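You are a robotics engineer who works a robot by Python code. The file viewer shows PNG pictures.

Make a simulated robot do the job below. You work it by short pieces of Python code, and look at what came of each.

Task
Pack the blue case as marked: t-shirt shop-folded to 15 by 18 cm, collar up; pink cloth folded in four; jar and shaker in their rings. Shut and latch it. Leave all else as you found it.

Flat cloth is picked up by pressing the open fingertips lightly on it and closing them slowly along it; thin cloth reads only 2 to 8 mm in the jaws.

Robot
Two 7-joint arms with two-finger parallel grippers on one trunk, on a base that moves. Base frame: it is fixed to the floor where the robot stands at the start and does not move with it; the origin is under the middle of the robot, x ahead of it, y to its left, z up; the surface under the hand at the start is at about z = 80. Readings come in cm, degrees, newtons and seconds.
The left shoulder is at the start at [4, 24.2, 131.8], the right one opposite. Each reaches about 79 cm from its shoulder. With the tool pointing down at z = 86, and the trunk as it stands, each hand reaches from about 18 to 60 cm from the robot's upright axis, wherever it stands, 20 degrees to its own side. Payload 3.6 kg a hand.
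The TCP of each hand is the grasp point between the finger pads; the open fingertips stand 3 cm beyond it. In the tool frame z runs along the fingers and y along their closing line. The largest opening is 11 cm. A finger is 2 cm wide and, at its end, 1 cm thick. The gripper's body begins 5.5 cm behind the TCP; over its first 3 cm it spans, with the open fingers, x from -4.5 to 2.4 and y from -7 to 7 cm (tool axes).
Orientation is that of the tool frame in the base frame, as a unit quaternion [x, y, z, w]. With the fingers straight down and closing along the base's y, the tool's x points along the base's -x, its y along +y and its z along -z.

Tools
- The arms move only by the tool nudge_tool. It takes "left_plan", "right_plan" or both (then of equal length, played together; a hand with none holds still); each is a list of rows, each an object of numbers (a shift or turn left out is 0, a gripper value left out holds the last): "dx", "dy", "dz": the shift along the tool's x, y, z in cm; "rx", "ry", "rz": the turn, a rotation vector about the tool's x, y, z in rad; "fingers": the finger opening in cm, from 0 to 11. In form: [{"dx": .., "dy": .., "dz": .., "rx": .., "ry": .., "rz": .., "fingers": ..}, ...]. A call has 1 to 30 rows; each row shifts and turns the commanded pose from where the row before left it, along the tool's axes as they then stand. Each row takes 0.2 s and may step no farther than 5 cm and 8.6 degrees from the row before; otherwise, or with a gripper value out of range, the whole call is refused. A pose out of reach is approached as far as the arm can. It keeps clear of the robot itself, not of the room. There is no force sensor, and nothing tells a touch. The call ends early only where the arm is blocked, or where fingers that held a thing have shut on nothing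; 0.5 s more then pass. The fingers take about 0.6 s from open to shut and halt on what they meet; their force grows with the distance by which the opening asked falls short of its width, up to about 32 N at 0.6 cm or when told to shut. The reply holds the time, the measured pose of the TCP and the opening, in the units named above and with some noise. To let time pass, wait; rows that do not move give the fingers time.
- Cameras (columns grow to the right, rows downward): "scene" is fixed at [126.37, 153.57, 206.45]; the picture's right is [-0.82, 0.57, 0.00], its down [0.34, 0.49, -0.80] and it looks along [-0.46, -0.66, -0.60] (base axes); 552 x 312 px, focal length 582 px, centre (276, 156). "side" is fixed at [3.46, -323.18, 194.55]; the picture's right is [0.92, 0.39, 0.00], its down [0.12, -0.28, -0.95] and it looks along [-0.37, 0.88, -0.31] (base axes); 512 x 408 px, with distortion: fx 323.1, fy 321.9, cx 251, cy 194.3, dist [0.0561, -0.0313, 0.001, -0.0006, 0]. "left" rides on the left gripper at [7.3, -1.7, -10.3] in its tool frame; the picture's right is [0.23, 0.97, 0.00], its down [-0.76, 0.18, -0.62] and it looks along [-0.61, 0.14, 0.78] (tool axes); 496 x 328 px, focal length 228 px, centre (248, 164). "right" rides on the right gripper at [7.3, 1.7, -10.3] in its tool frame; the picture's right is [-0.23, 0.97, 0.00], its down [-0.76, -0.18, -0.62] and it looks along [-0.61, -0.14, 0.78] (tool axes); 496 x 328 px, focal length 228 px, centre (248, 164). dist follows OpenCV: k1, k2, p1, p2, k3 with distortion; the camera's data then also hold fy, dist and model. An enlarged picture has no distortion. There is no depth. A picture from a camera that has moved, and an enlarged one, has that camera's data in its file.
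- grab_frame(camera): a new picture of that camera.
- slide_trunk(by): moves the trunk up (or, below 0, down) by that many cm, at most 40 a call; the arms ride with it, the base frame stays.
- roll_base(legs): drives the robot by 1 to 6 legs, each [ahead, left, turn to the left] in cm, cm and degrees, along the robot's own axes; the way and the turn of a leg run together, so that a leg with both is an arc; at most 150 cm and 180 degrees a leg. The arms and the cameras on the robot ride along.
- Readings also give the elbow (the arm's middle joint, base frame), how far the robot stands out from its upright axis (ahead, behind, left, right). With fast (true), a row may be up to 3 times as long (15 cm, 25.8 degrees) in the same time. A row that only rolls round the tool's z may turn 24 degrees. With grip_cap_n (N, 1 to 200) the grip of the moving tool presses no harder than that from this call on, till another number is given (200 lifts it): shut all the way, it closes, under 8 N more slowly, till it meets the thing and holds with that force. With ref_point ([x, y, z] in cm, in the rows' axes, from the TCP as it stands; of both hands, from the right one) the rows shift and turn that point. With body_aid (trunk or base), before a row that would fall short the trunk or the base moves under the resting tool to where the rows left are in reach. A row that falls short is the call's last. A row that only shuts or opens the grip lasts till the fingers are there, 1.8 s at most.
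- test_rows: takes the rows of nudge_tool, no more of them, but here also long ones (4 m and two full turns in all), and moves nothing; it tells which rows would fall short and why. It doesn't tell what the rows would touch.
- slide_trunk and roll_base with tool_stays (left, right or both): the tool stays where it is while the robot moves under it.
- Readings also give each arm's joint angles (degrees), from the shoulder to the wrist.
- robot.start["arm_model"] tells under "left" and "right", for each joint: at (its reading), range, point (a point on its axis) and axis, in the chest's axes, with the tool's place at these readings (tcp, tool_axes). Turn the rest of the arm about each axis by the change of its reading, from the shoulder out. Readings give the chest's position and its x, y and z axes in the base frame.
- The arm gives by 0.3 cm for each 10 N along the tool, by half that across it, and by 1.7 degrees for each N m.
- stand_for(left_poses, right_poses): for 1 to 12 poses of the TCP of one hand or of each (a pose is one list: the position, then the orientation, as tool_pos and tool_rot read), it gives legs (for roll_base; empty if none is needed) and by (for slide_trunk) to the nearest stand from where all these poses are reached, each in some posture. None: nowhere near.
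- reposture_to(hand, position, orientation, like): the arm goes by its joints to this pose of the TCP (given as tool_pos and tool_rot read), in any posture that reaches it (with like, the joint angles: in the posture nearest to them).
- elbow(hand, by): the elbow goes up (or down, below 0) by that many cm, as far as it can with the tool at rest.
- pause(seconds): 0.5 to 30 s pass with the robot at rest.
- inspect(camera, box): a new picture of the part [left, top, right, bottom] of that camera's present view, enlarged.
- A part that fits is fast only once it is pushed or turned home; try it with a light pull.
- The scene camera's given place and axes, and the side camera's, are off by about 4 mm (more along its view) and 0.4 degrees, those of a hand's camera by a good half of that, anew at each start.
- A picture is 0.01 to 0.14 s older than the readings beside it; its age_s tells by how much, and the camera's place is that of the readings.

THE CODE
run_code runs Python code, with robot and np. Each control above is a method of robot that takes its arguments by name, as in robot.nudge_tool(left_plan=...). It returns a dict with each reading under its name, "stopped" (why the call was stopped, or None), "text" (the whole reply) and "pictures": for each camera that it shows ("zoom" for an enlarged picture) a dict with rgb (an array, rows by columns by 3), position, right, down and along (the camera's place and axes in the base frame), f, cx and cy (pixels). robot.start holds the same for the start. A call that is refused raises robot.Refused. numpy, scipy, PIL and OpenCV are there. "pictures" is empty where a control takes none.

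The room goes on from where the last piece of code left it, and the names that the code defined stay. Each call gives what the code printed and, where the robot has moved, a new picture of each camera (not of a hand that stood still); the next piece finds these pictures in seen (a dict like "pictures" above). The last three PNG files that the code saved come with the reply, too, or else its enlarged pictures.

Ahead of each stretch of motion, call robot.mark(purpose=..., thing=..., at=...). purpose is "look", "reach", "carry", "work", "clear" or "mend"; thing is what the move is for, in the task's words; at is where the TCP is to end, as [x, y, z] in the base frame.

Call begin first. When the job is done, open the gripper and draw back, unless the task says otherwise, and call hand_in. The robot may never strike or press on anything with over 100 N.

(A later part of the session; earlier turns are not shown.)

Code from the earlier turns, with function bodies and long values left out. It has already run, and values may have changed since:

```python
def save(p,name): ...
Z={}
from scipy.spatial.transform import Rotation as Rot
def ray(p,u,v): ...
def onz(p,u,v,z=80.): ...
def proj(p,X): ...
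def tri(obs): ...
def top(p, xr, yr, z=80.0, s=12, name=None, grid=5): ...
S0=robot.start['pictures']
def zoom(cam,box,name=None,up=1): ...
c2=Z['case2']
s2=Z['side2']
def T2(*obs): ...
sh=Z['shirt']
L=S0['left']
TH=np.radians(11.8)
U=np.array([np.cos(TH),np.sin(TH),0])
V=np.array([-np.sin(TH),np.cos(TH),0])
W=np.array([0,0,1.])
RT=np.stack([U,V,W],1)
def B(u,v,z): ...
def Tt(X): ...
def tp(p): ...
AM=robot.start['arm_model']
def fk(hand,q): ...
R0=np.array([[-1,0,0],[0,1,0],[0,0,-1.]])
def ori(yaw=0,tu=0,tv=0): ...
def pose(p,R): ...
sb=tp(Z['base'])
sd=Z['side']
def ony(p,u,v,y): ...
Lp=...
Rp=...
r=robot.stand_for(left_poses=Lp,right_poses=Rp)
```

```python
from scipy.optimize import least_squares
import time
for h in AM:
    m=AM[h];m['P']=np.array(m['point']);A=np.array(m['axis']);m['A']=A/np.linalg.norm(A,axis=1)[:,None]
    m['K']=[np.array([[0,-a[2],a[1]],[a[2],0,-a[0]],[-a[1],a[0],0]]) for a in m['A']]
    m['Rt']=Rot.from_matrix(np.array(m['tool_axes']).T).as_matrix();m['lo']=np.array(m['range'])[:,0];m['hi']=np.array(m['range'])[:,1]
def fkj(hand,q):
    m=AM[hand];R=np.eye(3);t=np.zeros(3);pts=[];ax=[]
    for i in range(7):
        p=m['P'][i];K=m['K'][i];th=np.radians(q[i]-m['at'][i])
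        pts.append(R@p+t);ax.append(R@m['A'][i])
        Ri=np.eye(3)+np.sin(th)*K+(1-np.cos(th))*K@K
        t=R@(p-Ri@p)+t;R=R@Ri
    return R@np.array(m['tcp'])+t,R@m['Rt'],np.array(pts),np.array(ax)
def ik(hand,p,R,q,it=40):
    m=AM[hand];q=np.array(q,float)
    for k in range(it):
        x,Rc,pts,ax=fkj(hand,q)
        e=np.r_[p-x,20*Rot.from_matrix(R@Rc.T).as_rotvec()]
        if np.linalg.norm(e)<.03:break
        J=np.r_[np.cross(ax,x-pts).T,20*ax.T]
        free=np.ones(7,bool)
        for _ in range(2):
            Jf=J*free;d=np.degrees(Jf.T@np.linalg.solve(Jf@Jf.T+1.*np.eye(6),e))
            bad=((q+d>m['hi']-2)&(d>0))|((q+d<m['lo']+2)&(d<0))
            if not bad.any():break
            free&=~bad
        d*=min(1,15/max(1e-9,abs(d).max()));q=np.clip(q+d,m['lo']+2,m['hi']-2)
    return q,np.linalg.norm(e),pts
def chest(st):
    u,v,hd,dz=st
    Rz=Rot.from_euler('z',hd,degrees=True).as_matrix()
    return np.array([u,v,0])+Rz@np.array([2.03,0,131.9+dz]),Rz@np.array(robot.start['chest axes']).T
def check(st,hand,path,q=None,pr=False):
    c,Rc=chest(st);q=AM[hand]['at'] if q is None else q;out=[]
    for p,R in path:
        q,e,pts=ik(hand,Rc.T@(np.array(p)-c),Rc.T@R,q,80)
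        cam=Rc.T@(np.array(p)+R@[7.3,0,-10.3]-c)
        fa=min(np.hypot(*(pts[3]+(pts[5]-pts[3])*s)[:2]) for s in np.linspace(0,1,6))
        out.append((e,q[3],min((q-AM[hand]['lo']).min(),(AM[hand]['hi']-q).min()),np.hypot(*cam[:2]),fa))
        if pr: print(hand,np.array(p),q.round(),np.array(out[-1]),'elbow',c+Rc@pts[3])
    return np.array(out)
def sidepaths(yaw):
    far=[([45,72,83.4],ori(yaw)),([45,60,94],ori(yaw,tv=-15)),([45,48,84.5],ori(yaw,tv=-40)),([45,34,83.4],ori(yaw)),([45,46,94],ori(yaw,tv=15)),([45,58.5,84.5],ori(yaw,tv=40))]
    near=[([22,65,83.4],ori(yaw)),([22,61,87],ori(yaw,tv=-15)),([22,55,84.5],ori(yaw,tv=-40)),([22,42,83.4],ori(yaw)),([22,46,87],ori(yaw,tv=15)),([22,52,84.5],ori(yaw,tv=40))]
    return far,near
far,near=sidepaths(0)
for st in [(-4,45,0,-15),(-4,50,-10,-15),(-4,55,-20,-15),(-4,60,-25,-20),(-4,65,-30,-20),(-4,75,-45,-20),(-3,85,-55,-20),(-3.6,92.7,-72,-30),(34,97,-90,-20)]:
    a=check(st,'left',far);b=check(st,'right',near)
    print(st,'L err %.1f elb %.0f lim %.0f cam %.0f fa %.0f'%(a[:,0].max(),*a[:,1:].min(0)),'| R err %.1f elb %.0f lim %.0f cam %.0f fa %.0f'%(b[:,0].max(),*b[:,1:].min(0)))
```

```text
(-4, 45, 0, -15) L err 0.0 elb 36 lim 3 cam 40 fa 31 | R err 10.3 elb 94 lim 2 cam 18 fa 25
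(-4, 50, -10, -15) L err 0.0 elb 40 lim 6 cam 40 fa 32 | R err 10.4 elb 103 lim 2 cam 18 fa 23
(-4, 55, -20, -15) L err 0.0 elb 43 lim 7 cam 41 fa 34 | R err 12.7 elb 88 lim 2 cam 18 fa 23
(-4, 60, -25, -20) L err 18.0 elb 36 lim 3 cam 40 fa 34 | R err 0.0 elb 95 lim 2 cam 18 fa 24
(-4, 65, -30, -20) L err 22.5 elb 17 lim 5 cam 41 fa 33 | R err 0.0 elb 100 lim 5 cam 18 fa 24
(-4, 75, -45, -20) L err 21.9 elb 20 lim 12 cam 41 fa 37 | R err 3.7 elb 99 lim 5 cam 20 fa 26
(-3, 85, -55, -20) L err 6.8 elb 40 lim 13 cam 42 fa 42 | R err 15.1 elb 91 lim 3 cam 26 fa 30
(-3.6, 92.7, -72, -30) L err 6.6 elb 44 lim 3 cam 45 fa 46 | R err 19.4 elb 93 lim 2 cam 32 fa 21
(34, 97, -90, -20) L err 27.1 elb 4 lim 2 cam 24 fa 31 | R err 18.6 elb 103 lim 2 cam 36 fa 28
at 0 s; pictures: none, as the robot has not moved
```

```python
def rv(a,th):
    a=np.asarray(a,float);K=np.array([[0,-a[2],a[1]],[a[2],0,-a[0]],[-a[1],a[0],0]]);th=np.asarray(th,float)[...,None,None]
    return np.eye(3)+np.sin(th)*K+(1-np.cos(th))*(K@K)
def ang(a,x,y):
    xp=x-(x@a)[...,None]*a;yp=y-(y@a)[...,None]*a
    return np.arctan2(np.cross(xp,yp)@a,(xp*yp).sum(-1))
def dec3(R,a1,a2,a3,br):
    t=R@a3;c=t@a1
    A=a1@a3-(a1@a2)*(a2@a3);Bq=a1@np.cross(a2,a3);C=c-(a1@a2)*(a2@a3)
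    r=C/np.hypot(A,Bq);ok=abs(r)<=1
    t2=np.arctan2(Bq,A)+br*np.arccos(np.clip(r,-1,1))
    R2=rv(a2,t2);t1=ang(a1,R2@a3,t);R3=np.swapaxes(rv(a1,t1)@R2,-1,-2)@R
    x=np.cross(a3,[.3,.5,.81]);t3=ang(a3,np.broadcast_to(x,t.shape),R3@x)
    return np.stack([t1,t2,t3],-1),ok
wrap=lambda x:(x+180)%360-180
def ikall(hand,p,R,n=72):
    m=AM[hand];S=m['P'][1];E=m['P'][3];W0=m['P'][5];A=m['A'];at=np.array(m['at'])
    Rd=R@m['Rt'].T;Wd=p+Rd@(W0-np.array(m['tcp']));D=np.linalg.norm(Wd-S)
    q4s=np.arange(14,144.1,.5);Ws=E+rv(A[3],np.radians(q4s-at[3]))@(W0-E);ds=np.linalg.norm(Ws-S,axis=1)
    if D>ds.max() or D<ds.min():return np.zeros((0,7)),np.zeros((0,3)),Wd
    q4=np.interp(-D,-ds,q4s);R4=rv(A[3],np.radians(q4-at[3]));w=(E+R4@(W0-E)-S);w/=np.linalg.norm(w);d=(Wd-S)/D
    ax=np.cross(w,d);Ra=rv(ax/np.linalg.norm(ax),np.arccos(np.clip(w@d,-1,1)))
    Rs=rv(d,np.linspace(0,2*np.pi,n,endpoint=False))@Ra;El=S+Rs@(E-S);Rw=np.swapaxes(Rs@R4,-1,-2)@Rd
    Q=[];EE=[]
    for b1 in(1,-1):
        s,o1=dec3(Rs,A[0],A[1],A[2],b1)
        for b2 in(1,-1):
            t,o2=dec3(Rw,A[4],A[5],A[6],b2)
            q=wrap(np.c_[np.degrees(s)+at[:3],np.full(n,q4),np.degrees(t)+at[4:]])
            ok=o1&o2&(q>m['lo']).all(1)&(q<m['hi']).all(1);Q.append(q[ok]);EE.append(El[ok])
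    return np.concatenate(Q),np.concatenate(EE),Wd
def dens(path,n=4):
    out=[(np.array(path[0][0],float),path[0][1])]
    for (p0,Ra),(p1,Rb) in zip(path[:-1],path[1:]):
        r=Rot.from_matrix(Rb@Ra.T).as_rotvec()
        for s in np.arange(1,n+1)/n: out.append((np.array(p0)*(1-s)+np.array(p1)*s,Rot.from_rotvec(r*s).as_matrix()@Ra))
    return out
def check(st,hand,path,q0=None,pr=False,n=4,step=22):
    "best worst-case joint margin (deg) of a continuous way"
    c,Rc=chest(st) if len(st)==4 else st;m=AM[hand];prev=None;hist=[]
    for k,(p,R) in enumerate(dens(path,n)):
        Q,E,Wd=ikall(hand,Rc.T@(p-c),Rc.T@R)
        if len(Q)==0: return -100+k
        mg=np.minimum((Q-m['lo']).min(1),(m['hi']-Q).min(1))
        fa=np.min([np.hypot(*(E+(Wd-E)*s)[:,:2].T) for s in np.linspace(0,1,5)],0)
        mg=np.minimum(mg,(fa-20)*5);mg=np.minimum(mg,((E@Rc.T+c)[:,2]-92)*5)
        if prev is None:
            sc=mg if q0 is None else np.where(abs(Q-q0).max(1)<step,mg,-99);bp=None
        else:
            Dm=abs(Q[:,None]-prev[0][None]).max(2);M=np.where(Dm<step,np.minimum(prev[1][None],mg[:,None])-1e-3*Dm,-99);bp=M.argmax(1);sc=M.max(1)
        if sc.max()<-90:return -200+k
        prev=(Q,sc);hist.append((Q,bp,E@Rc.T+c,p))
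    if pr:
        i=sc.argmax();L=[]
        for Q,bp,E,p in hist[::-1]:
            L.append((p,Q[i].round(),E[i].round()));i=bp[i] if bp is not None else 0
        for l in L[::-1][::n]:print(hand,*l)
    return round(sc.max(),1)
q,_,_=ikall('left',np.array(AM['left']['tcp']),AM['left']['Rt']);print(abs(q-AM['left']['at']).max(1).min())
far,near=sidepaths(0)
for st in [(-4,40,0,-15),(-4,45,0,-15),(-4,50,-10,-15),(-4,55,-20,-15),(-4,60,-25,-20),(-4,65,-30,-20),(-4,75,-45,-20),(-3,85,-55,-20),(-3.6,92.7,-72,-30)]:
    print(st,[check(st[:3]+(dz,),'left',far) for dz in(-10,-20,-30)],[check(st[:3]+(dz,),'right',near) for dz in(-10,-20,-30)])
```

```text
0.00031937314928409677
(-4, 40, 0, -15) [np.float64(13.3), np.float64(18.2), np.float64(16.1)] [-100, -100, -100]
(-4, 45, 0, -15) [-92, np.float64(6.5), np.float64(8.2)] [-100, -100, -100]
(-4, 50, -10, -15) [-192, np.float64(12.3), np.float64(10.5)] [-80, -100, -100]
(-4, 55, -20, -15) [-192, np.float64(18.1), np.float64(16.2)] [np.float64(0.4), -80, -100]
(-4, 60, -25, -20) [-92, -192, np.float64(12.2)] [np.float64(4.4), np.float64(2.9), np.float64(3.8)]
(-4, 65, -30, -20) [-193, -192, -192] [np.float64(9.1), np.float64(7.7), np.float64(8.8)]
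(-4, 75, -45, -20) [-193, -193, -92] [np.float64(14.8), np.float64(13.2), np.float64(13.2)]
(-3, 85, -55, -20) [-194, -93, -93] [np.float64(20.3), np.float64(20.2), np.float64(14.3)]
(-3.6, 92.7, -72, -30) [-194, -93, -93] [-94, -93, -92]
at 0 s; pictures: none, as the robot has not moved
```

```python
def sidepaths(yf,yn,t=35,uf=44,un=22.5):
    far=[([uf,71.5,83.4],ori(yf)),([uf,60,94],ori(yf,tv=-t/3)),([uf,48.5,84.5],ori(yf,tv=-t)),([uf,35,83.4],ori(yf)),([uf,46,94],ori(yf,tv=t/3)),([uf,58,84.5],ori(yf,tv=t))]
    near=[([un,64.5,83.4],ori(yn)),([un,61,87],ori(yn,tv=-t/3)),([un,55,84.5],ori(yn,tv=-t)),([un,42,83.4],ori(yn)),([un,46,87],ori(yn,tv=t/3)),([un,52,84.5],ori(yn,tv=t))]
    return far,near
t0=time.time()
res=[]
far,near=sidepaths(0,0)
for u in(-3,-6):
  for v,hd in [(55,-15),(55,-20),(60,-20),(60,-25),(60,-30),(65,-30),(65,-35),(65,-40),(70,-40),(70,-45),(75,-50),(75,-55),(80,-60)]:
    for dz in(-15,-25):
        a=check((u,v,hd,dz),'left',far,n=3,step=28)
        b=check((u,v,hd,dz),'right',near,n=3,step=28) if a>0 else -1
        res.append((min(a,b),u,v,hd,dz,float(a),float(b)))
for r in sorted(res)[::-1][:10]:print(r)
print(time.time()-t0)
for st in [(33,96,-90,-20),(33,96,-90,-28),(25,96,-80,-25),(10,93,-70,-25),(0,85,-60,-25)]:
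    print(st,[(float(check(st,'left',sidepaths(y,y)[0],n=3,step=28)),float(check(st,'right',sidepaths(y,y)[1],n=3,step=28))) for y in(0,180)])
```

```text
(np.float64(10.9), -3, 70, -40, -25, 17.1, 10.9)
(np.float64(10.7), -3, 75, -50, -25, 13.9, 10.7)
(np.float64(10.2), -3, 65, -30, -25, 15.1, 10.2)
(np.float64(9.3), -3, 70, -45, -15, 19.5, 9.3)
(np.float64(9.2), -3, 60, -20, -25, 9.8, 9.2)
(np.float64(8.8), -3, 80, -60, -25, 12.0, 8.8)
(np.float64(8.4), -3, 75, -55, -15, 16.8, 8.4)
(np.float64(8.3), -3, 65, -35, -15, 21.6, 8.3)
(np.float64(7.3), -3, 60, -25, -15, 16.1, 7.3)
(np.float64(6.8), -3, 70, -45, -25, 12.9, 6.8)
2.188361644744873
(33, 96, -90, -20) [(-194.0, 11.0), (-194.0, 9.2)]
(33, 96, -90, -28) [(0.2, 7.1), (0.2, 14.0)]
(25, 96, -80, -25) [(-194.0, 6.6), (-194.0, 15.6)]
(10, 93, -70, -25) [(-94.0, 14.7), (-94.0, 25.2)]
(0, 85, -60, -25) [(-194.0, 19.0), (-194.0, 19.0)]
at 0 s; pictures: none, as the robot has not moved
```

```python
Z['wh']=zoom('side',[335,245,415,310],'a.png',2)
b0=Z['base']
for n,(u,v) in dict(rear=(371,505),fr=(541,590)).items():
    print(n,[onz(b0,u/2,v/2,z) for z in(6,7,8)])
print('ball r',49/2/b0['f']*np.linalg.norm(onz(b0,541/2,590/2,7)-b0['position']))
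lg=tp(Z['legs'])
def onu(p,u,v,k,val):
    o,d=ray(p,u,v);return o+d*(val-o[k])/d[k]
for n,(u,v) in dict(legtopR=(699,290),legmid=(683,305),legL=(611,380),legR2=(612,624),legL2=(555,624)).items(): print(n,[onu(lg,u/2,v/2,1,x) for x in(75.5,71.5)])
print('corner',onz(lg,733/2,233/2,80.3))
print('right leg foot',[onz(sb,u/2,692/2,0) for u in(628,657)], 'right table corner', onz(sb,697/2,222/2,80.3),'leg top',[onz(sb,u/2,240/2,77.5) for u in(698,727)])
```

```text
rear [array([-18.85,   3.26,   6.  ]), array([-18.73,   1.53,   7.  ]), array([-18.61,  -0.2 ,   8.  ])]
fr [array([ 10.32, -12.83,   6.  ]), array([ 10.28, -14.48,   7.  ]), array([ 10.25, -16.12,   8.  ])]
ball r 8.975962774014205
legtopR [array([17.52, 75.5 , 75.3 ]), array([ 6.28, 71.5 , 64.59])]
legmid [array([19.89, 75.5 , 75.5 ]), array([ 8.85, 71.5 , 64.81])]
legL [array([29.8 , 75.5 , 75.37]), array([19.57, 71.5 , 64.66])]
legR2 [array([17.47, 75.5 , 37.57]), array([ 6.23, 71.5 , 23.78])]
legL2 [array([29.32, 75.5 , 48.46]), array([19.05, 71.5 , 35.56])]
corner [15.88 76.25 80.3 ]
right leg foot [array([ 18.41, -31.69,   0.  ]), array([ 22.89, -30.79,   0.  ])] right table corner [ 17.72 -31.91  80.3 ] leg top [array([ 18.23, -31.9 ,  77.5 ]), array([ 22.37, -31.07,  77.5 ])]
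at 0 s; pictures: a.png
```

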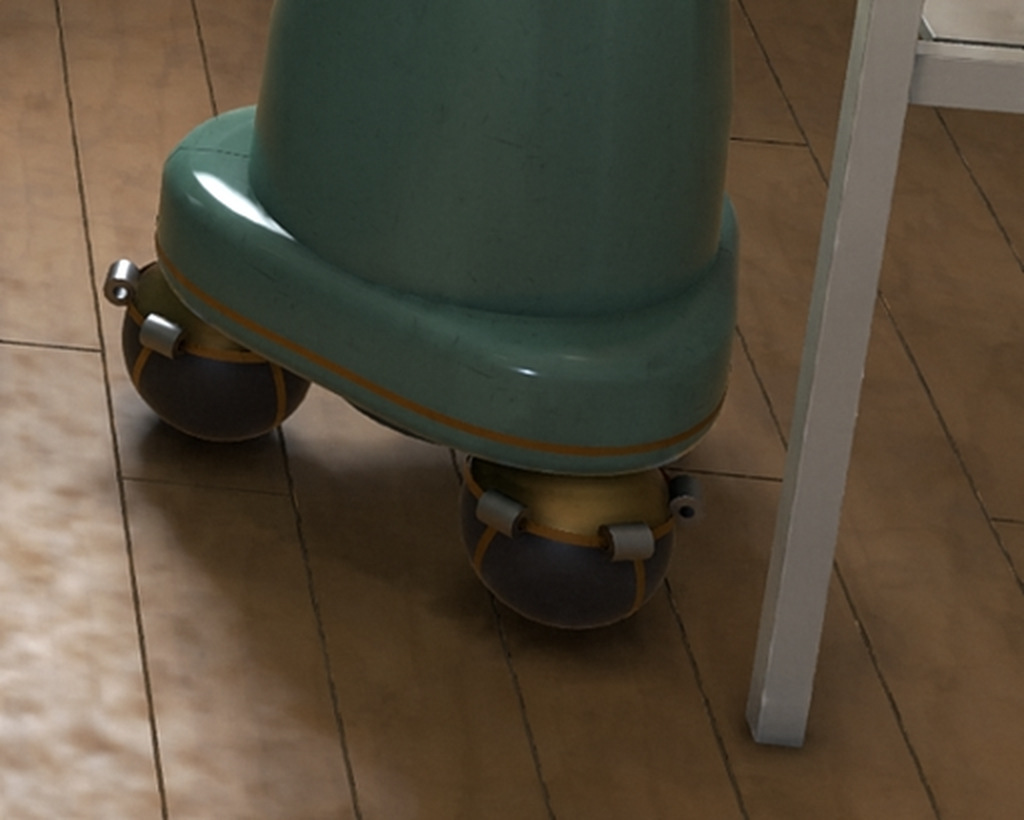

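```python
def legclear(u,v,hd):
    a=np.radians(hd+np.array([60,-60,180]));w=np.c_[u+18.5*np.cos(a),v+18.5*np.sin(a)]
    pts=np.concatenate([w[i]+(w[(i+1)%3]-w[i])*np.linspace(0,1,20)[:,None] for i in range(3)])
    d=np.inf
    for v0,v1 in((71.5,75.5),(-32.5,-28.5)):
        d=min(d,np.hypot(np.maximum(0,np.maximum(17-pts[:,0],pts[:,0]-21)),np.maximum(0,np.maximum(v0-pts[:,1],pts[:,1]-v1))).min())
    return d-9.5
far,near=sidepaths(0,0)
res=[];t0=time.time()
for u in(-3,-5,-7,-9,-11):
  for v in range(36,96,4):
    for hd in range(-80,60,5):
      if legclear(u,v,hd)<2:continue
      for dz in(-18,-28):
        fh,nh=('left','right') if hd<=0 else ('right','left')
        c,Rc=chest((u,v,hd,dz));sh_=c+Rc@AM[fh]['P'][1]
        if max(np.linalg.norm(np.array(p)-19*R[:,2]-sh_) for p,R in far)>61:continue
        a=check((u,v,hd,dz),fh,far,n=3,step=28)
        b=check((u,v,hd,dz),nh,near,n=3,step=28) if a>3 else -1
        res.append((float(min(a,b)),u,v,hd,dz,float(a),float(b),round(float(legclear(u,v,hd)),1)))
for r in sorted(res)[::-1][:25]:print(r)
print(time.time()-t0)
```

```text
(11.6, -3, 36, 40, -28, 17.1, 11.6, 19.4)
(10.7, -3, 40, 35, -18, 18.2, 10.7, 15.7)
(9.5, -3, 44, 25, -28, 12.6, 9.5, 11.0)
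(9.4, -3, 36, 45, -18, 17.3, 9.4, 20.5)
(9.2, -5, 44, 25, -28, 9.4, 9.2, 12.8)
(8.7, -3, 40, 35, -28, 17.7, 8.7, 15.7)
(8.2, -3, 48, 20, -18, 11.8, 8.2, 8.1)
(7.8, -5, 48, 20, -18, 8.4, 7.8, 10.0)
(7.8, -5, 40, 35, -28, 19.6, 7.8, 17.3)
(7.7, -3, 44, 30, -18, 20.3, 7.7, 12.3)
(7.5, -3, 36, 45, -28, 12.8, 7.5, 20.5)
(7.5, -5, 36, 45, -18, 21.2, 7.5, 21.9)
(6.9, -3, 40, 40, -18, 17.9, 6.9, 16.8)
(6.6, -3, 52, 10, -28, 6.6, 7.4, 4.3)
(6.6, -5, 44, 30, -18, 18.2, 6.6, 14.1)
(6.3, -3, 48, 20, -28, 14.6, 6.3, 8.1)
(6.3, -5, 48, 20, -28, 12.3, 6.3, 10.0)
(6.1, -7, 48, 20, -28, 8.2, 6.1, 11.8)
(6.0, -5, 36, 45, -28, 16.8, 6.0, 21.9)
(5.9, -3, 56, 5, -18, 5.9, 5.9, 2.5)
(5.5, -3, 44, 30, -28, 19.1, 5.5, 12.3)
(5.5, -3, 36, 50, -18, 13.5, 5.5, 21.3)
(5.3, -5, 40, 40, -18, 22.0, 5.3, 18.4)
(5.2, -5, 56, 5, -28, 5.3, 5.2, 4.5)
(5.0, -5, 44, 30, -28, 21.3, 5.0, 14.1)
73.18452000617981
at 0 s; pictures: none, as the robot has not moved
```

```python
res=[]
for u in(-4.5,-6.5):
  for v in(28,32,36,40):
    for hd in(30,35,40,45,50,55):
      for dz in(-14,-20,-26):
        st=(u,v,hd,dz)
        a=check(st,'right',sidepaths(0,0)[0],n=3,step=28)
        b=check(st,'left',sidepaths(0,180,un=23)[1],n=3,step=28) if a>3 else -1
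        res.append((float(min(a,b)),st,float(a),float(b)))
for r in sorted(res)[::-1][:14]:print(r)
st=sorted(res)[-1][1]
check(st,'right',sidepaths(0,0)[0],pr=True);check(st,'left',sidepaths(0,180,un=23)[1],pr=True)
```

```text
(8.9, (-4.5, 40, 35, -20), 17.5, 8.9)
(8.0, (-4.5, 32, 50, -26), 16.0, 8.0)
(7.9, (-4.5, 40, 35, -26), 19.9, 7.9)
(7.1, (-4.5, 36, 45, -20), 18.8, 7.1)
(6.2, (-4.5, 40, 40, -14), 24.5, 6.2)
(6.1, (-4.5, 36, 45, -26), 16.1, 6.1)
(4.8, (-4.5, 40, 40, -20), 19.5, 4.8)
(4.3, (-4.5, 32, 55, -20), 14.9, 4.3)
(4.3, (-6.5, 36, 45, -26), 20.2, 4.3)
(4.2, (-4.5, 36, 50, -14), 20.1, 4.2)
(3.7, (-4.5, 40, 40, -26), 16.8, 3.7)
(3.5, (-4.5, 32, 55, -26), 12.1, 3.5)
(3.1, (-6.5, 40, 40, -20), 23.7, 3.1)
(2.9, (-4.5, 36, 50, -20), 14.9, 2.9)
left [23.  64.5 83.4] [  69.   21.  -82.  110.  109. -119.  -89.] [  3.  85. 100.]
left [23. 61. 87.] [  75.   11.  -85.  111.  122. -139.  -65.] [  8.  82. 102.]
left [23.  55.  84.5] [  84.  -13. -105.   98.  132. -149.  -42.] [ 14.  71. 106.]
left [23.  42.  83.4] [  68.  -14.  -90.   97.  109. -122.  -63.] [13. 69. 99.]
left [23. 46. 87.] [  64.   -3.  -78.  107.  111. -123.  -69.] [10. 74. 97.]
left [23.  52.  84.5] [  57.   17.  -73.  108.  110.  -94. -104.] [ 2. 82. 94.]
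at 0 s; pictures: none, as the robot has not moved
```

```python
last=robot.start
def cur(hand,r=None):
    r=r or last
    return Tt(r[hand+'_tool_pos']),RT.T@Rot.from_quat(r[hand+'_tool_rot']).as_matrix()
def torows(start,poses):
    "poses: (p,R,fingers) in table axes"
    p0,Ra=start;rows=[]
    for p,R,f in poses:
        d=Ra.T@(np.array(p,float)-p0);r=Rot.from_matrix(Ra.T@R).as_rotvec()
        row=dict(dx=d[0],dy=d[1],dz=d[2],rx=r[0],ry=r[1],rz=r[2])
        if f is not None: row['fingers']=f
        rows.append({k:round(float(v),5) for k,v in row.items()});p0,Ra=np.array(p,float),R
    return rows
def emul(st,path):
    u,v,hd,dz=st;Rz=Rot.from_euler('z',-11.6-hd,degrees=True).as_matrix()
    return [(Rz@(np.array(p,float)-[u,v,dz]),Rz@R,None) for p,R in path]
def trial(st,t=35,un=23,uf=44):
    far,near=sidepaths(0,180,t,uf,un)
    far=[([uf,71.5,92],ori(0)),([uf,71.5,88],ori(0))]+far[:3]+[([uf,42,90],ori(0,tv=-15))]+far[3:]
    near=[([12,76,94],ori(110)),([un,64.5,88],ori(180))]+near[:3]+[([un,48,90],ori(180,tv=-15))]+near[3:]
    P={}
    for h,pa in(('left',near),('right',far)):
        p,R=cur(h);P[h+'_plan']=torows((p,R),[(p+[0,0,-st[3]],R,None)]+emul(st,pa))
    r=robot.test_rows(**P);print(st,r['text'][:900]);return r
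for st in [(-4.5,38,35,-22),(-4.5,40,32,-20),(-4.5,34,40,-24),(-6,42,28,-24)]: r=trial(st)
```

```text
(-4.5, 38, 35, -22) left hand would fall short: row 3, 4, 5, 6, 7, 8, 9, 10 (row 3: joint 3, 7 at its end (1 is at the shoulder); short by 12.3 cm and 51.0 degrees; the last pose is in reach with the trunk moved by -15.0 cm; with body_aid the robot looks for a place from which the rows are in reach)
(-4.5, 40, 32, -20) left hand would fall short: row 3, 4, 5, 6, 7, 8, 9, 10 (row 3: joint 2, 7 at its end (1 is at the shoulder); short by 14.9 cm and 60.0 degrees; the last pose is in reach with the trunk moved by -15.0 cm; with body_aid the robot looks for a place from which the rows are in reach)
(-4.5, 34, 40, -24) left hand would fall short: row 3, 4, 5, 6, 7, 8, 9, 10 (row 3: joint 3, 7 at its end (1 is at the shoulder); short by 9.1 cm and 38.0 degrees; the last pose is in reach with the trunk moved by -15.0 cm; with body_aid the robot looks for a place from which the rows are in reach)
right hand would fall short: row 2, 3, 4 (row 2: the arm is stretched; short by 1.4 cm and 2.0 degrees; another posture of the arm reaches the last pose; with body_aid the robot looks for a place from which the rows are in reach)
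(-6, 42, 28, -24) left hand would fall short: row 3, 4, 5, 6, 7, 8, 9, 10 (row 3: joint 2, 7 at its end (1 is at the shoulder); short by 14.9 cm and 61.0 degrees; the last pose is in reach with the trunk moved by -10.0 cm; with body_aid the robot looks for a place from which the rows are in reach)
at 0 s; pictures: scene, side
```

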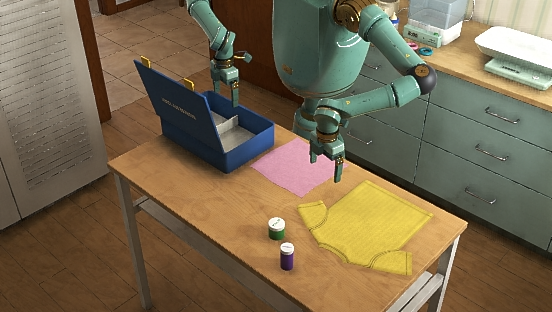

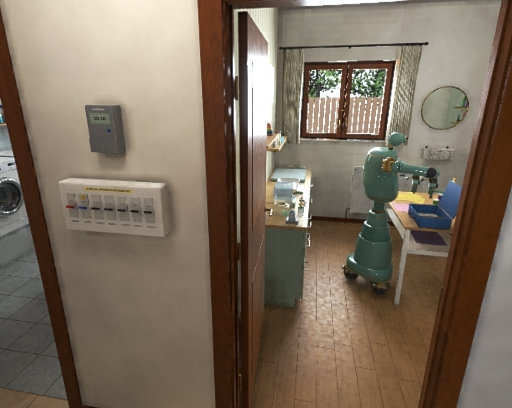

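```python
def trial(st,t=35,un=23,uf=44):
    far,near=sidepaths(0,180,t,uf,un)
    far=[([36,66,98],ori(15)),([uf,71.5,88],ori(0))]+far[:3]+[([uf,42,90],ori(0,tv=-15))]+far[3:]
    near=[([12,78,94],ori(-70)),([un,64.5,88],ori(180))]+near[:3]+[([un,48,90],ori(180,tv=-15))]+near[3:]
    P={}
    for h,pa in(('left',near),('right',far)):
        p,R=cur(h);P[h+'_plan']=torows((p,R),[(p+[0,0,-st[3]],R,None)]+emul(st,pa))
    r=robot.test_rows(**P);print(st,r['text'][:900]);return r
for st in [(-4.5,38,35,-22),(-4.5,40,32,-20),(-4.5,36,40,-20),(-6,42,28,-24),(-6,38,38,-20),(-5,40,35,-15)]: r=trial(st)
```

```text
(-4.5, 38, 35, -22) every row is in reach
(-4.5, 40, 32, -20) every row is in reach
(-4.5, 36, 40, -20) every row is in reach
(-6, 42, 28, -24) every row is in reach
(-6, 38, 38, -20) every row is in reach
(-5, 40, 35, -15) every row is in reach
at 0 s; pictures: scene, side
```

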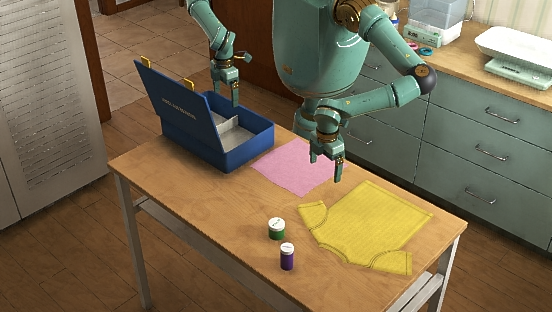

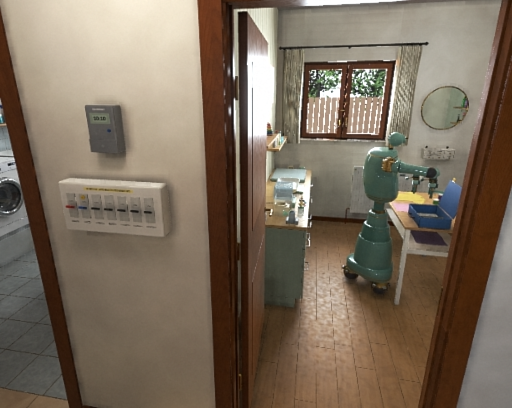

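```python
def basepose(r=None):
    r=r or last;x,y,h=r['robot x, y, heading'];p=Tt([x,y,0]);return p[0],p[1],h-np.degrees(TH)
def leg(frm,to):
    d=Rot.from_euler('z',-frm[2],degrees=True).apply([to[0]-frm[0],to[1]-frm[1],0]);th=np.radians(to[2]-frm[2])
    if abs(th)>1e-4: d=Rot.from_euler('z',-th/2).apply(d)*(th/2)/np.sin(th/2)
    return [round(float(d[0]),2),round(float(d[1]),2),round(float(np.degrees(th)),2)]
def show(r=None):
    r=r or last
    for h in('left','right'):
        p,R=cur(h,r);print(h,p,'z',R[:,2],'x',R[:,0],'w',r[h+'_width'],r[h+'_joint angles'])
    print('base',np.array(basepose(r)),'chest z',r['chest position'][2],'t',r['clock'],'stopped',r['stopped'])
robot.mark(purpose='reach',thing='t-shirt',at=list(B(27,63,103.9)))
last=robot.roll_base(legs=[leg(basepose(),(-7,15,34))]);show()
if last['stopped'] is None:
    last=robot.roll_base(legs=[leg(basepose(),(-5.5,40,34))]);show()
```

```text
left [-5.86 67.71 94.65] z [-0.01 -0.01 -1.  ] x [-0.83 -0.56  0.01] w 11.0 [-7.7, 73.1, -12.9, 114.7, 91.5, -91.4, 55.2]
right [ 26.53  38.49 103.89] z [-0. -0. -1.] x [-0.83 -0.56  0.  ] w 11.0 [88.7, 10.4, -100.9, 93.2, -123.3, 94.0, -124.6]
base [-7.23 14.83 34.  ] chest z 131.93 t 2.8 stopped None
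left [-4.06 92.78 94.65] z [-0.01 -0.01 -1.  ] x [-0.83 -0.56  0.01] w 11.0 [-7.6, 73.1, -12.9, 114.7, 91.5, -91.4, 55.2]
right [ 28.38  63.61 103.85] z [-0. -0. -1.] x [-0.83 -0.56  0.  ] w 11.0 [88.7, 10.4, -100.9, 93.2, -123.3, 94.0, -124.6]
base [-5.35 39.79 34.2 ] chest z 131.92 t 5.4 stopped None
at 5 s; pictures: scene, right, left, side
```

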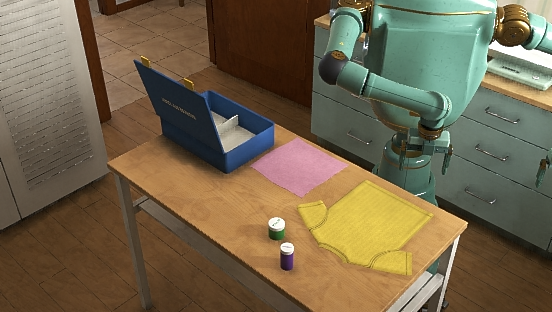

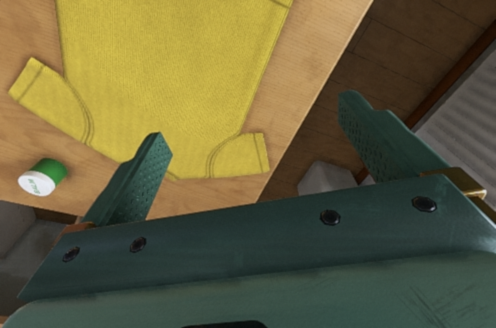

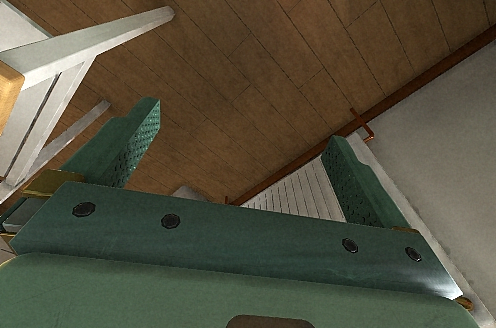

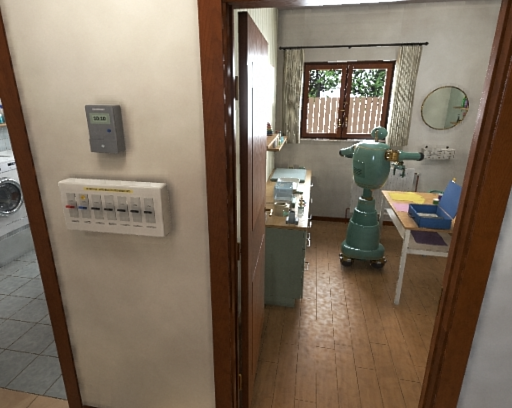

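```python
S1=dict(seen)
Z['cloth1']=zoom('scene',[240,130,360,200]);Z['shirt1']=zoom('scene',[290,175,440,280]);Z['jars']=zoom('scene',[240,212,340,274]);Z['case3']=zoom('scene',[170,80,290,180])
top(tp(Z['shirt1']),(15,60),(28,80),80.7,16,'a.png')
top(tp(S1['right']),(15,70),(28,80),80.7,16,'b.png')
robot.mark(purpose='reach',thing='t-shirt',at=list(last['right_tool_pos']))
last=robot.slide_trunk(by=-19,tool_stays='both');show();print(last['text'])
```

```text
left [-4.03 92.73 94.72] z [-0.01 -0.01 -1.  ] x [-0.83 -0.56  0.01] w 11.0 [-39.9, 72.9, 61.1, 134.9, 135.5, -130.1, 77.3]
right [ 28.39  63.54 104.  ] z [-0. -0. -1.] x [-0.83 -0.56  0.  ] w 11.0 [116.8, 12.6, -86.6, 103.9, -111.4, 113.4, -125.1]
base [-5.35 39.76 34.2 ] chest z 112.96 t 9.9 stopped None
clock: 9.9
left_tool_pos: [-22.91, 89.95, 94.72]
left_tool_rot: [-0.388, 0.922, -0.002, -0.003]
left_width: 11.0
left_joint angles: [-39.9, 72.9, 61.1, 134.9, 135.5, -130.1, 77.3]
left_elbow: [-49.1, 79.69, 107.29]
right_tool_pos: [14.8, 68.0, 104.0]
right_tool_rot: [-0.389, 0.921, 0.0, -0.001]
right_width: 11.0
right_joint angles: [116.8, 12.6, -86.6, 103.9, -111.4, 113.4, -125.1]
right_elbow: [34.29, 46.61, 120.81]
trunk travel left (down, up): [-24.3, 52.0]
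robot x, y, heading: [-13.37, 37.83, 46.0]
stands out: [47.0, 32.0, 62.0, 33.0]
chest position: [-8.12, 43.39, 112.96]
chest axes: [[0.6818, 0.7024, -0.2044], [-0.7176, 0.6965, -0.0003], [0.1422, 0.1468, 0.9789]]
at 10 s; pictures: scene, side, a.png, b.png
```

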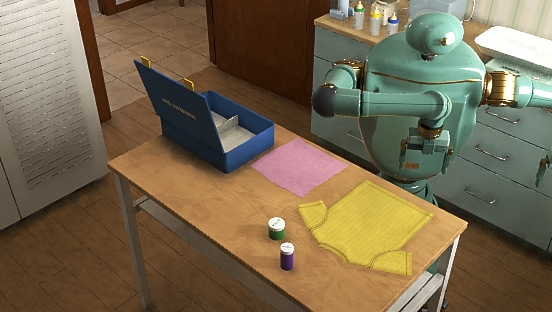

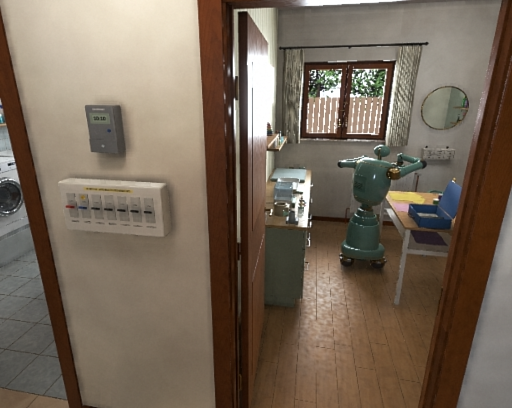

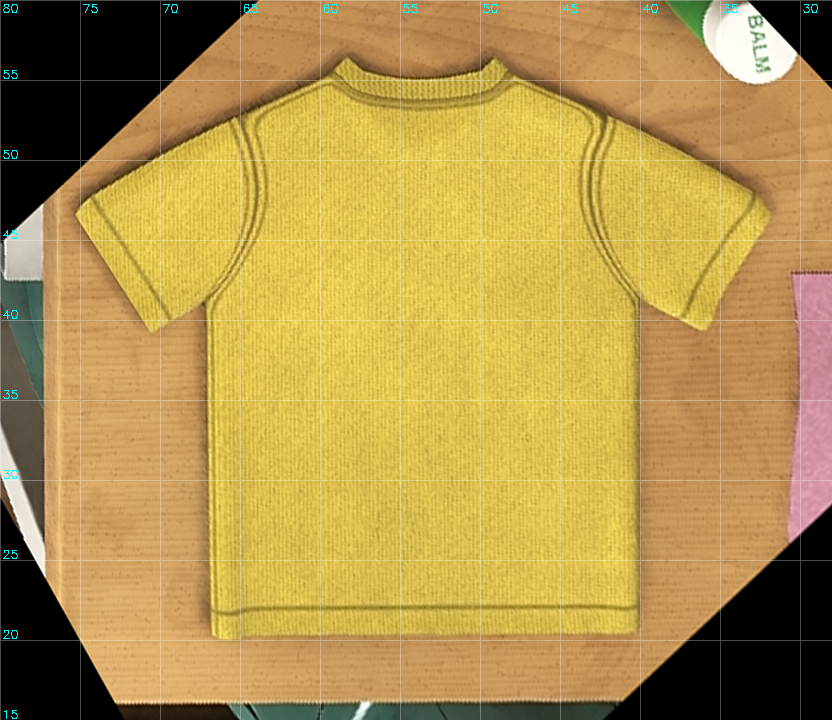

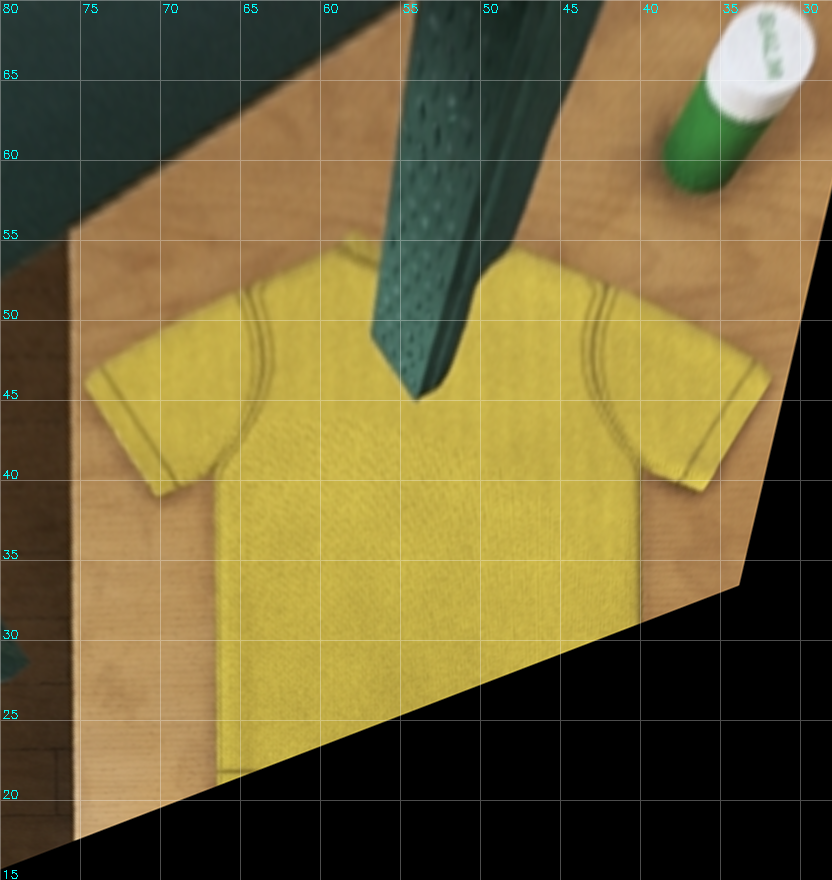

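```python
from scipy.interpolate import PchipInterpolator
CMD={h:cur(h) for h in('left','right')}
def yo(w): return ori(*w[3:6])
def curve(w0,ws,n,ease=True):
    "w=[u,v,z,yaw,tu,tv,fingers]; n rows along a smooth way through the waypoints"
    A=np.array([w0]+list(ws),float);D=np.diff(A,axis=0)
    L=np.maximum(np.maximum(np.linalg.norm(D[:,:3],axis=1),np.linalg.norm(D[:,3:6],axis=1)*.45),np.maximum(abs(D[:,6])*.3,1e-3))
    s=np.r_[0,np.cumsum(L)]/L.sum();t=np.arange(1,n+1)/n
    if ease: t=.7*t+.3*(.5-.5*np.cos(np.pi*t))
    return [list(x) for x in PchipInterpolator(s,A)(t)]
def wof(hand,yawref=0,r=None):
    p,R=cur(hand,r);z=-R[:,2];ax=np.cross([0,0,1],z);s=np.linalg.norm(ax)
    rvv=ax/s*np.arctan2(s,z[2]) if s>1e-9 else np.zeros(3)
    Y=Rot.from_rotvec(-rvv).as_matrix()@R@R0.T;yaw=np.degrees(np.arctan2(Y[1,0],Y[0,0]))
    return [*p,yawref+wrap(yaw-yawref),np.degrees(rvv[1]),-np.degrees(rvv[0]),(r or last)[hand+'_width']]
WC={'left':wof('left'),'right':wof('right')}
def mk(hand,ws):
    rows=torows((np.array(WC[hand][:3]),yo(WC[hand])),[(w[:3],yo(w),float(np.clip(w[6],0,11))) for w in ws]);return rows
def stepmax(rows): return max(np.linalg.norm([r['dx'],r['dy'],r['dz']]) for r in rows),max(np.degrees(np.linalg.norm([r['rx'],r['ry'],r['rz']])) for r in rows)
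def test(left=None,right=None):
    P={h+'_plan':mk(h,w) for h,w in(('left',left),('right',right)) if w}
    print([np.round(stepmax(v),1) for v in P.values()],robot.test_rows(**P)['text'][:700])
LOG=[]
def go(left=None,right=None,**kw):
    global last
    H={h:w for h,w in(('left',left),('right',right)) if w}
    r=robot.nudge_tool(**{h+'_plan':mk(h,w) for h,w in H.items()},**kw);last={**last,**r};LOG.append(r)
    for h,w in H.items():
        WC[h]=list(w[-1]);m=wof(h,w[-1][3]);print(h,'asked',np.array(w[-1]),'got',np.array(m))
    if r['stopped']: print('STOPPED',r['stopped'],r['text'][:600])
    return r
def pix(r=None): return {k:tp(v) for k,v in (r or last)['pictures'].items()}
print(WC)
def sidew(t=35,un=23,uf=44):
    far=[[38,68,97,12,0,0,6],[uf,71.5,88,0,0,0,4],[uf,71.5,83,0,0,0,4],[uf,60,94,0,0,-12,0],[uf,48.5,84.5,0,0,-t,0],[uf,42,90,0,0,-15,4],[uf,35,83,0,0,0,4],[uf,46,94,0,0,12,0],[uf,58,84.5,0,0,t,0],[uf,63,88,0,0,t,4]]
    near=[[14,80,94,-70,0,0,6],[un,64.5,88,-180,0,0,4],[un,64.5,83,-180,0,0,4],[un,61,87,-180,0,-12,0],[un,55,84.5,-180,0,-t,0],[un,49,89,-180,0,-15,4],[un,42,83,-180,0,0,4],[un,46,87,-180,0,12,0],[un,52,84.5,-180,0,t,0],[un,57,88,-180,0,t,4]]
    return near,far
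test(*sidew())
```

```text
{'left': [np.float64(-4.031432013361161), np.float64(92.73412616680899), np.float64(94.72), np.float64(33.84508130558021), np.float64(0.2935206104098883), np.float64(0.29059072222328497), 11.0], 'right': [np.float64(28.392968878914683), np.float64(63.53644086853608), np.float64(104.0), np.float64(33.995182052579736), np.float64(0.11247338055790283), np.float64(0.022061489094864228), 11.0]}
[array([ 22.1, 110. ]), array([15.9, 23. ])] left hand would fall short: row 2, 3, 4, 5, 6, 7, 8, 9, 10 (row 2: joint 1, 2 at its end (1 is at the shoulder); short by 7.0 cm and 40.0 degrees; the last pose is in reach with the trunk moved by 10.0 cm; with body_aid the robot looks for a place from which the rows are in reach)
at 10 s; pictures: scene, side
```

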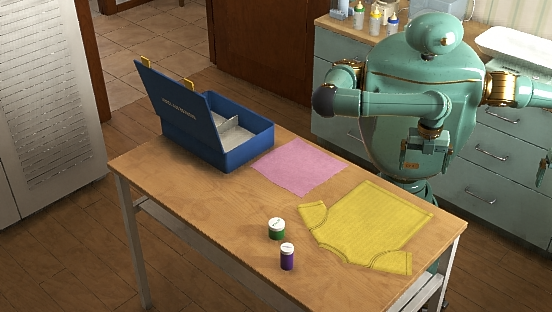

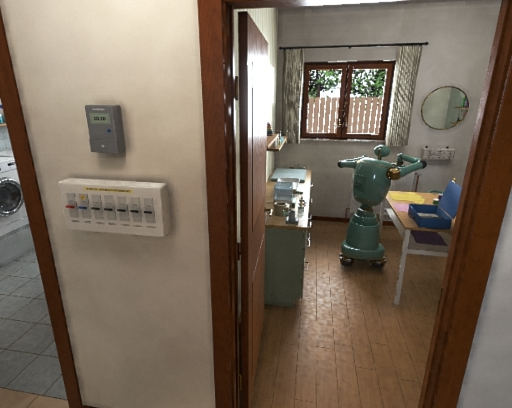

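```python
def chestnow(r=None):
    r=r or last;return Tt(r['chest position']),RT.T@np.array(r['chest axes']).T
def wp(ws): return [(np.array(w[:3],float),yo(w)) for w in ws]
near,far=sidew()
print(check(chestnow(),'left',wp(near[1:]),pr=True))
print(check(chestnow(),'right',wp(far[1:]),pr=True))
c,Rc=chestnow();x,R,_,_=fkj('left',last['left_joint angles']);print(c+Rc@x,cur('left')[0])
```

```text
left [23.  64.5 88. ] [  81.   22.  -80.  122.  119. -126.  -73.] [  7.  88. 102.]
left [23.  64.5 83. ] [  72.   22.  -81.  119.  108. -125.  -78.] [ 6. 87. 98.]
left [23. 61. 87.] [  78.    9.  -84.  119.  129. -152.  -46.] [ 12.  83. 100.]
left [23.  55.  84.5] [  89.  -15. -106.  103.  141. -157.  -26.] [ 19.  72. 105.]
left [23. 49. 89.] [  87.  -14.  -92.  107.  133. -144.  -37.] [ 19.  73. 105.]
left [23. 42. 83.] [  67.  -16.  -90.  102.  107. -133.  -52.] [15. 69. 96.]
left [23. 46. 87.] [  69.   -4.  -81.  113.  109. -125.  -60.] [14. 76. 96.]
left [23.  52.  84.5] [ 64.  19. -77. 117. 103. -90. -98.] [ 5. 85. 94.]
left [23. 57. 88.] [  72.   27.  -76.  120.  113.  -88. -102.] [ 4. 89. 99.]
7.0
right [44.  71.5 88. ] [  94.    5.  -87.   62. -132.  107. -123.] [ 42.  43. 108.]
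right [44.  71.5 83. ] [  89.    4.  -89.   59. -132.  101. -122.] [ 41.  43. 106.]
right [44. 60. 94.] [ 122.   31. -116.  104.  -98.   70.  -98.] [ 46.  28. 121.]
right [44.  48.5 84.5] [ 108.   64. -124.  125. -121.   36.  -87.] [ 44.  12. 113.]
right [44. 42. 90.] [ 117.   70. -117.  130. -115.   74. -107.] [ 43.   9. 115.]
right [44. 35. 83.] [ 118.   70. -131.  128. -125.   78. -109.] [ 43.   9. 114.]
right [44. 46. 94.] [ 127.   41. -122.  115. -106.   98. -111.] [ 46.  23. 122.]
right [44.  58.  84.5] [ 109.    1. -131.   66. -101.  113. -128.] [ 41.  44. 115.]
right [44. 63. 88.] [ 109.   -9. -133.   50. -100.  122. -140.] [ 37.  48. 115.]
13.8
[-4.06 92.7  94.77] [-4.03 92.73 94.72]
at 10 s; pictures: none, as the robot has not moved
```

```python
robot.mark(purpose='reach',thing='t-shirt',at=list(B(44,71.3,89)))
go(right=curve(WC['right'],[[39,68.5,98,12,0,0,6],[44,71.3,89,0,0,0,4]],9))
def repost(hand,w,like=None):
    global last
    P=pose(w[:3],yo(w));kw=dict(like=[float(x) for x in like]) if like is not None else {}
    r=robot.reposture_to(hand=hand,position=P[:3],orientation=P[3:],**kw);last={**last,**r};WC[hand]=list(w[:6])+[WC[hand][6]]
    print(hand,'asked',np.array(w),'got',np.array(wof(hand,w[3])),r[hand+'_joint angles'],r['stopped'])
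robot.mark(purpose='reach',thing='t-shirt',at=list(B(23,64.5,91)))
repost('left',[23,64.5,91,-180,0,0],like=[86,22,-80,122,122,-126,-72])
show()
```

```text
right asked [44.  71.3 89.  -0.   0.   0.   4. ] got [43.95 71.31 88.86  0.13  0.03  0.34  4.  ]
left asked [  23.    64.5   91.  -180.     0.     0. ] got [  22.99   64.49   90.92 -180.21   -0.14   -0.22   11.  ] [88.3, 21.8, -82.1, 122.5, 123.4, -123.2, -72.5] None
left [22.99 64.49 90.92] z [ 0.  0. -1.] x [ 1. -0.  0.] w 11.0 [88.3, 21.8, -82.1, 122.5, 123.4, -123.2, -72.5]
right [43.99 71.29 88.83] z [-0.   -0.01 -1.  ] x [-1. -0.  0.] w 4.0 [99.7, 5.4, -95.9, 63.4, -120.4, 101.0, -119.3]
base [-5.35 39.76 34.2 ] chest z 112.88 t 16.1 stopped None
at 16 s; pictures: scene, right, left, side
```

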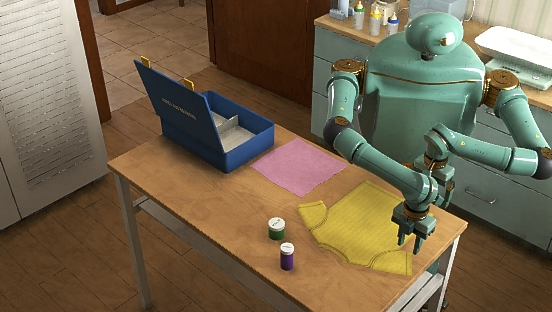

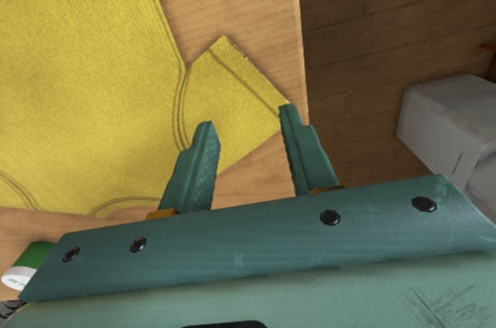

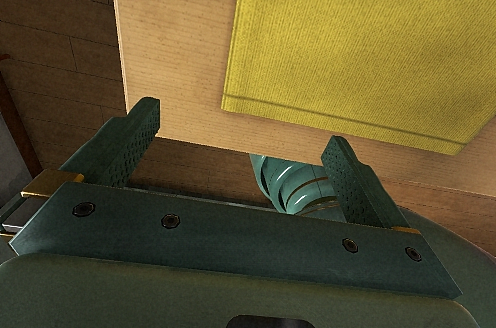

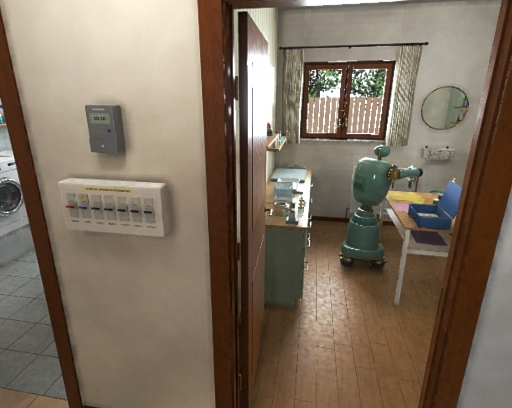

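```python
S2={k:tp(v) for k,v in seen.items()}
top(S2['left'],(13,35),(36,80),80.5,20,'a.png')
top(S2['right'],(33,60),(45,80),80.5,22,'b.png')
print('cuff low',tri([(S2['right'],223,35),(tp(S1['right']),262,132)]))
print('armpit',tri([(S2['right'],187,66),(tp(S1['right']),240,134)]))
print('hem L',[onz(S2['left'],221,109,z) for z in(80,80.5,81)],'hem R',[onz(S2['left'],453,156,z) for z in(80,80.5,81)])
near,far=sidew(32)
test(near[1:],far[1:])
```

```text
cuff low (array([39.25, 70.43, 79.95]), [array([-0.4,  0.8]), array([ 0.3, -0.1])])
armpit (array([40.72, 67.01, 80.24]), [array([-0.6,  1.9]), array([ 0.7, -0.5])])
hem L [array([20.02, 66.61, 80.  ]), array([20.26, 66.59, 80.5 ]), array([20.5 , 66.58, 81.  ])] hem R [array([20.3 , 39.52, 80.  ]), array([20.53, 40.14, 80.5 ]), array([20.77, 40.76, 81.  ])]
[array([ 9.2, 20. ]), array([15.9, 20. ])] every row is in reach
at 16 s; pictures: scene, side, a.png, b.png
```

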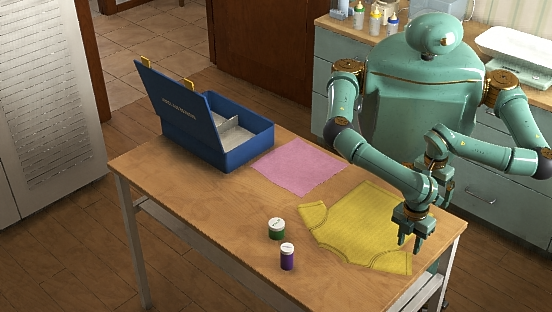

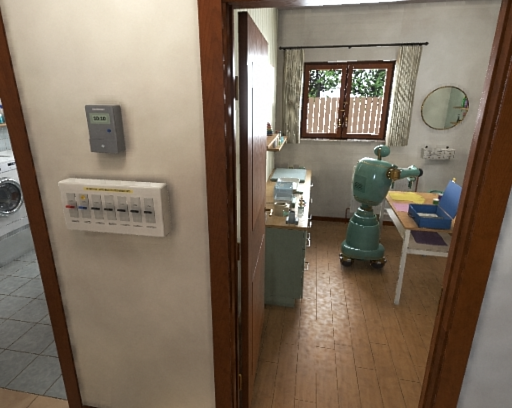

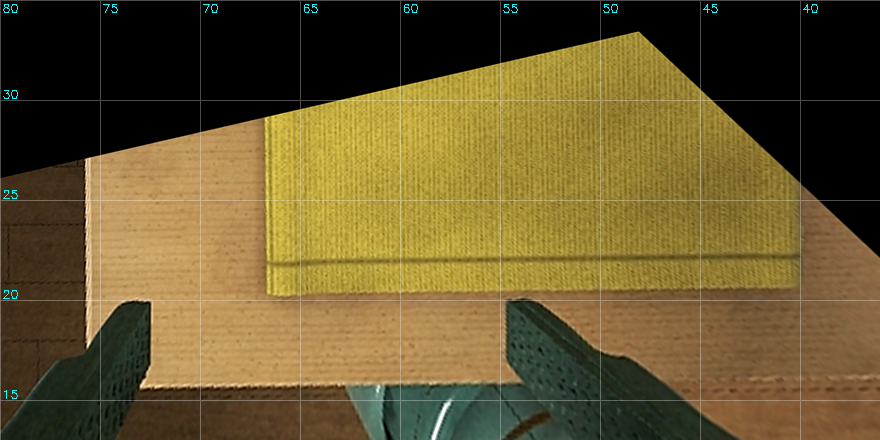

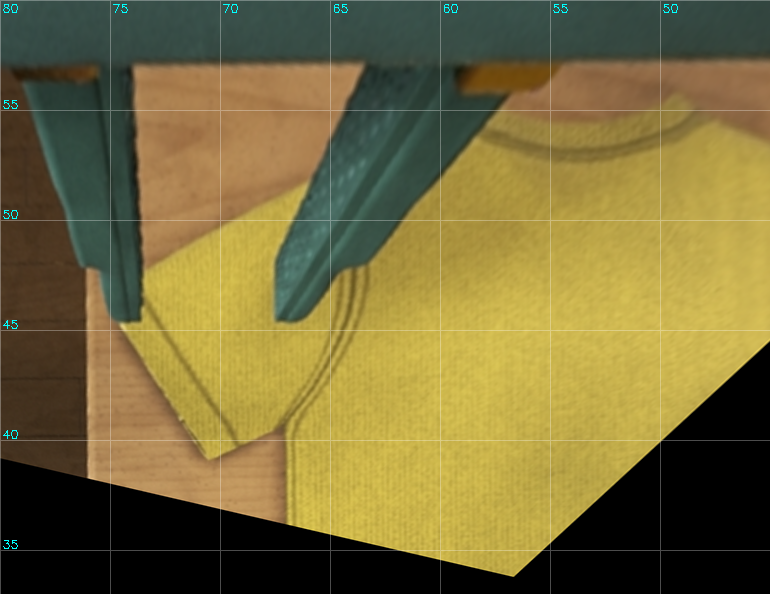

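```python
robot.mark(purpose='reach',thing='t-shirt',at=list(B(44.4,71.3,83.2)))
l=curve(WC['left'],[[22.6,64.5,86,-180,0,0,3.4],[22.5,64.5,83.8,-180,0,0,3.4]],5)+[[22.5,64.5,83.4,-180,0,0,3.4],[22.5,64.5,83.1,-180,0,0,3.4]]
r=curve(WC['right'],[[44.4,71.3,83.9,0,0,0,4]],5)+[[44.4,71.3,83.5,0,0,0,4],[44.4,71.3,83.2,0,0,0,4]]
go(l,r)
a=zoom('left',[130,50,350,200],'a.png',2);b=zoom('right',[140,50,360,200],'b.png',2)
```

```text
left asked [  22.5   64.5   83.1 -180.     0.     0.     3.4] got [  22.57   64.53   83.11 -180.21    0.11   -0.01    3.42]
right asked [44.4 71.3 83.2  0.   0.   0.   4. ] got [44.35 71.34 83.05  0.13  0.02  0.23  4.  ]
at 18 s; pictures: scene, right, left, side, a.png, b.png
```

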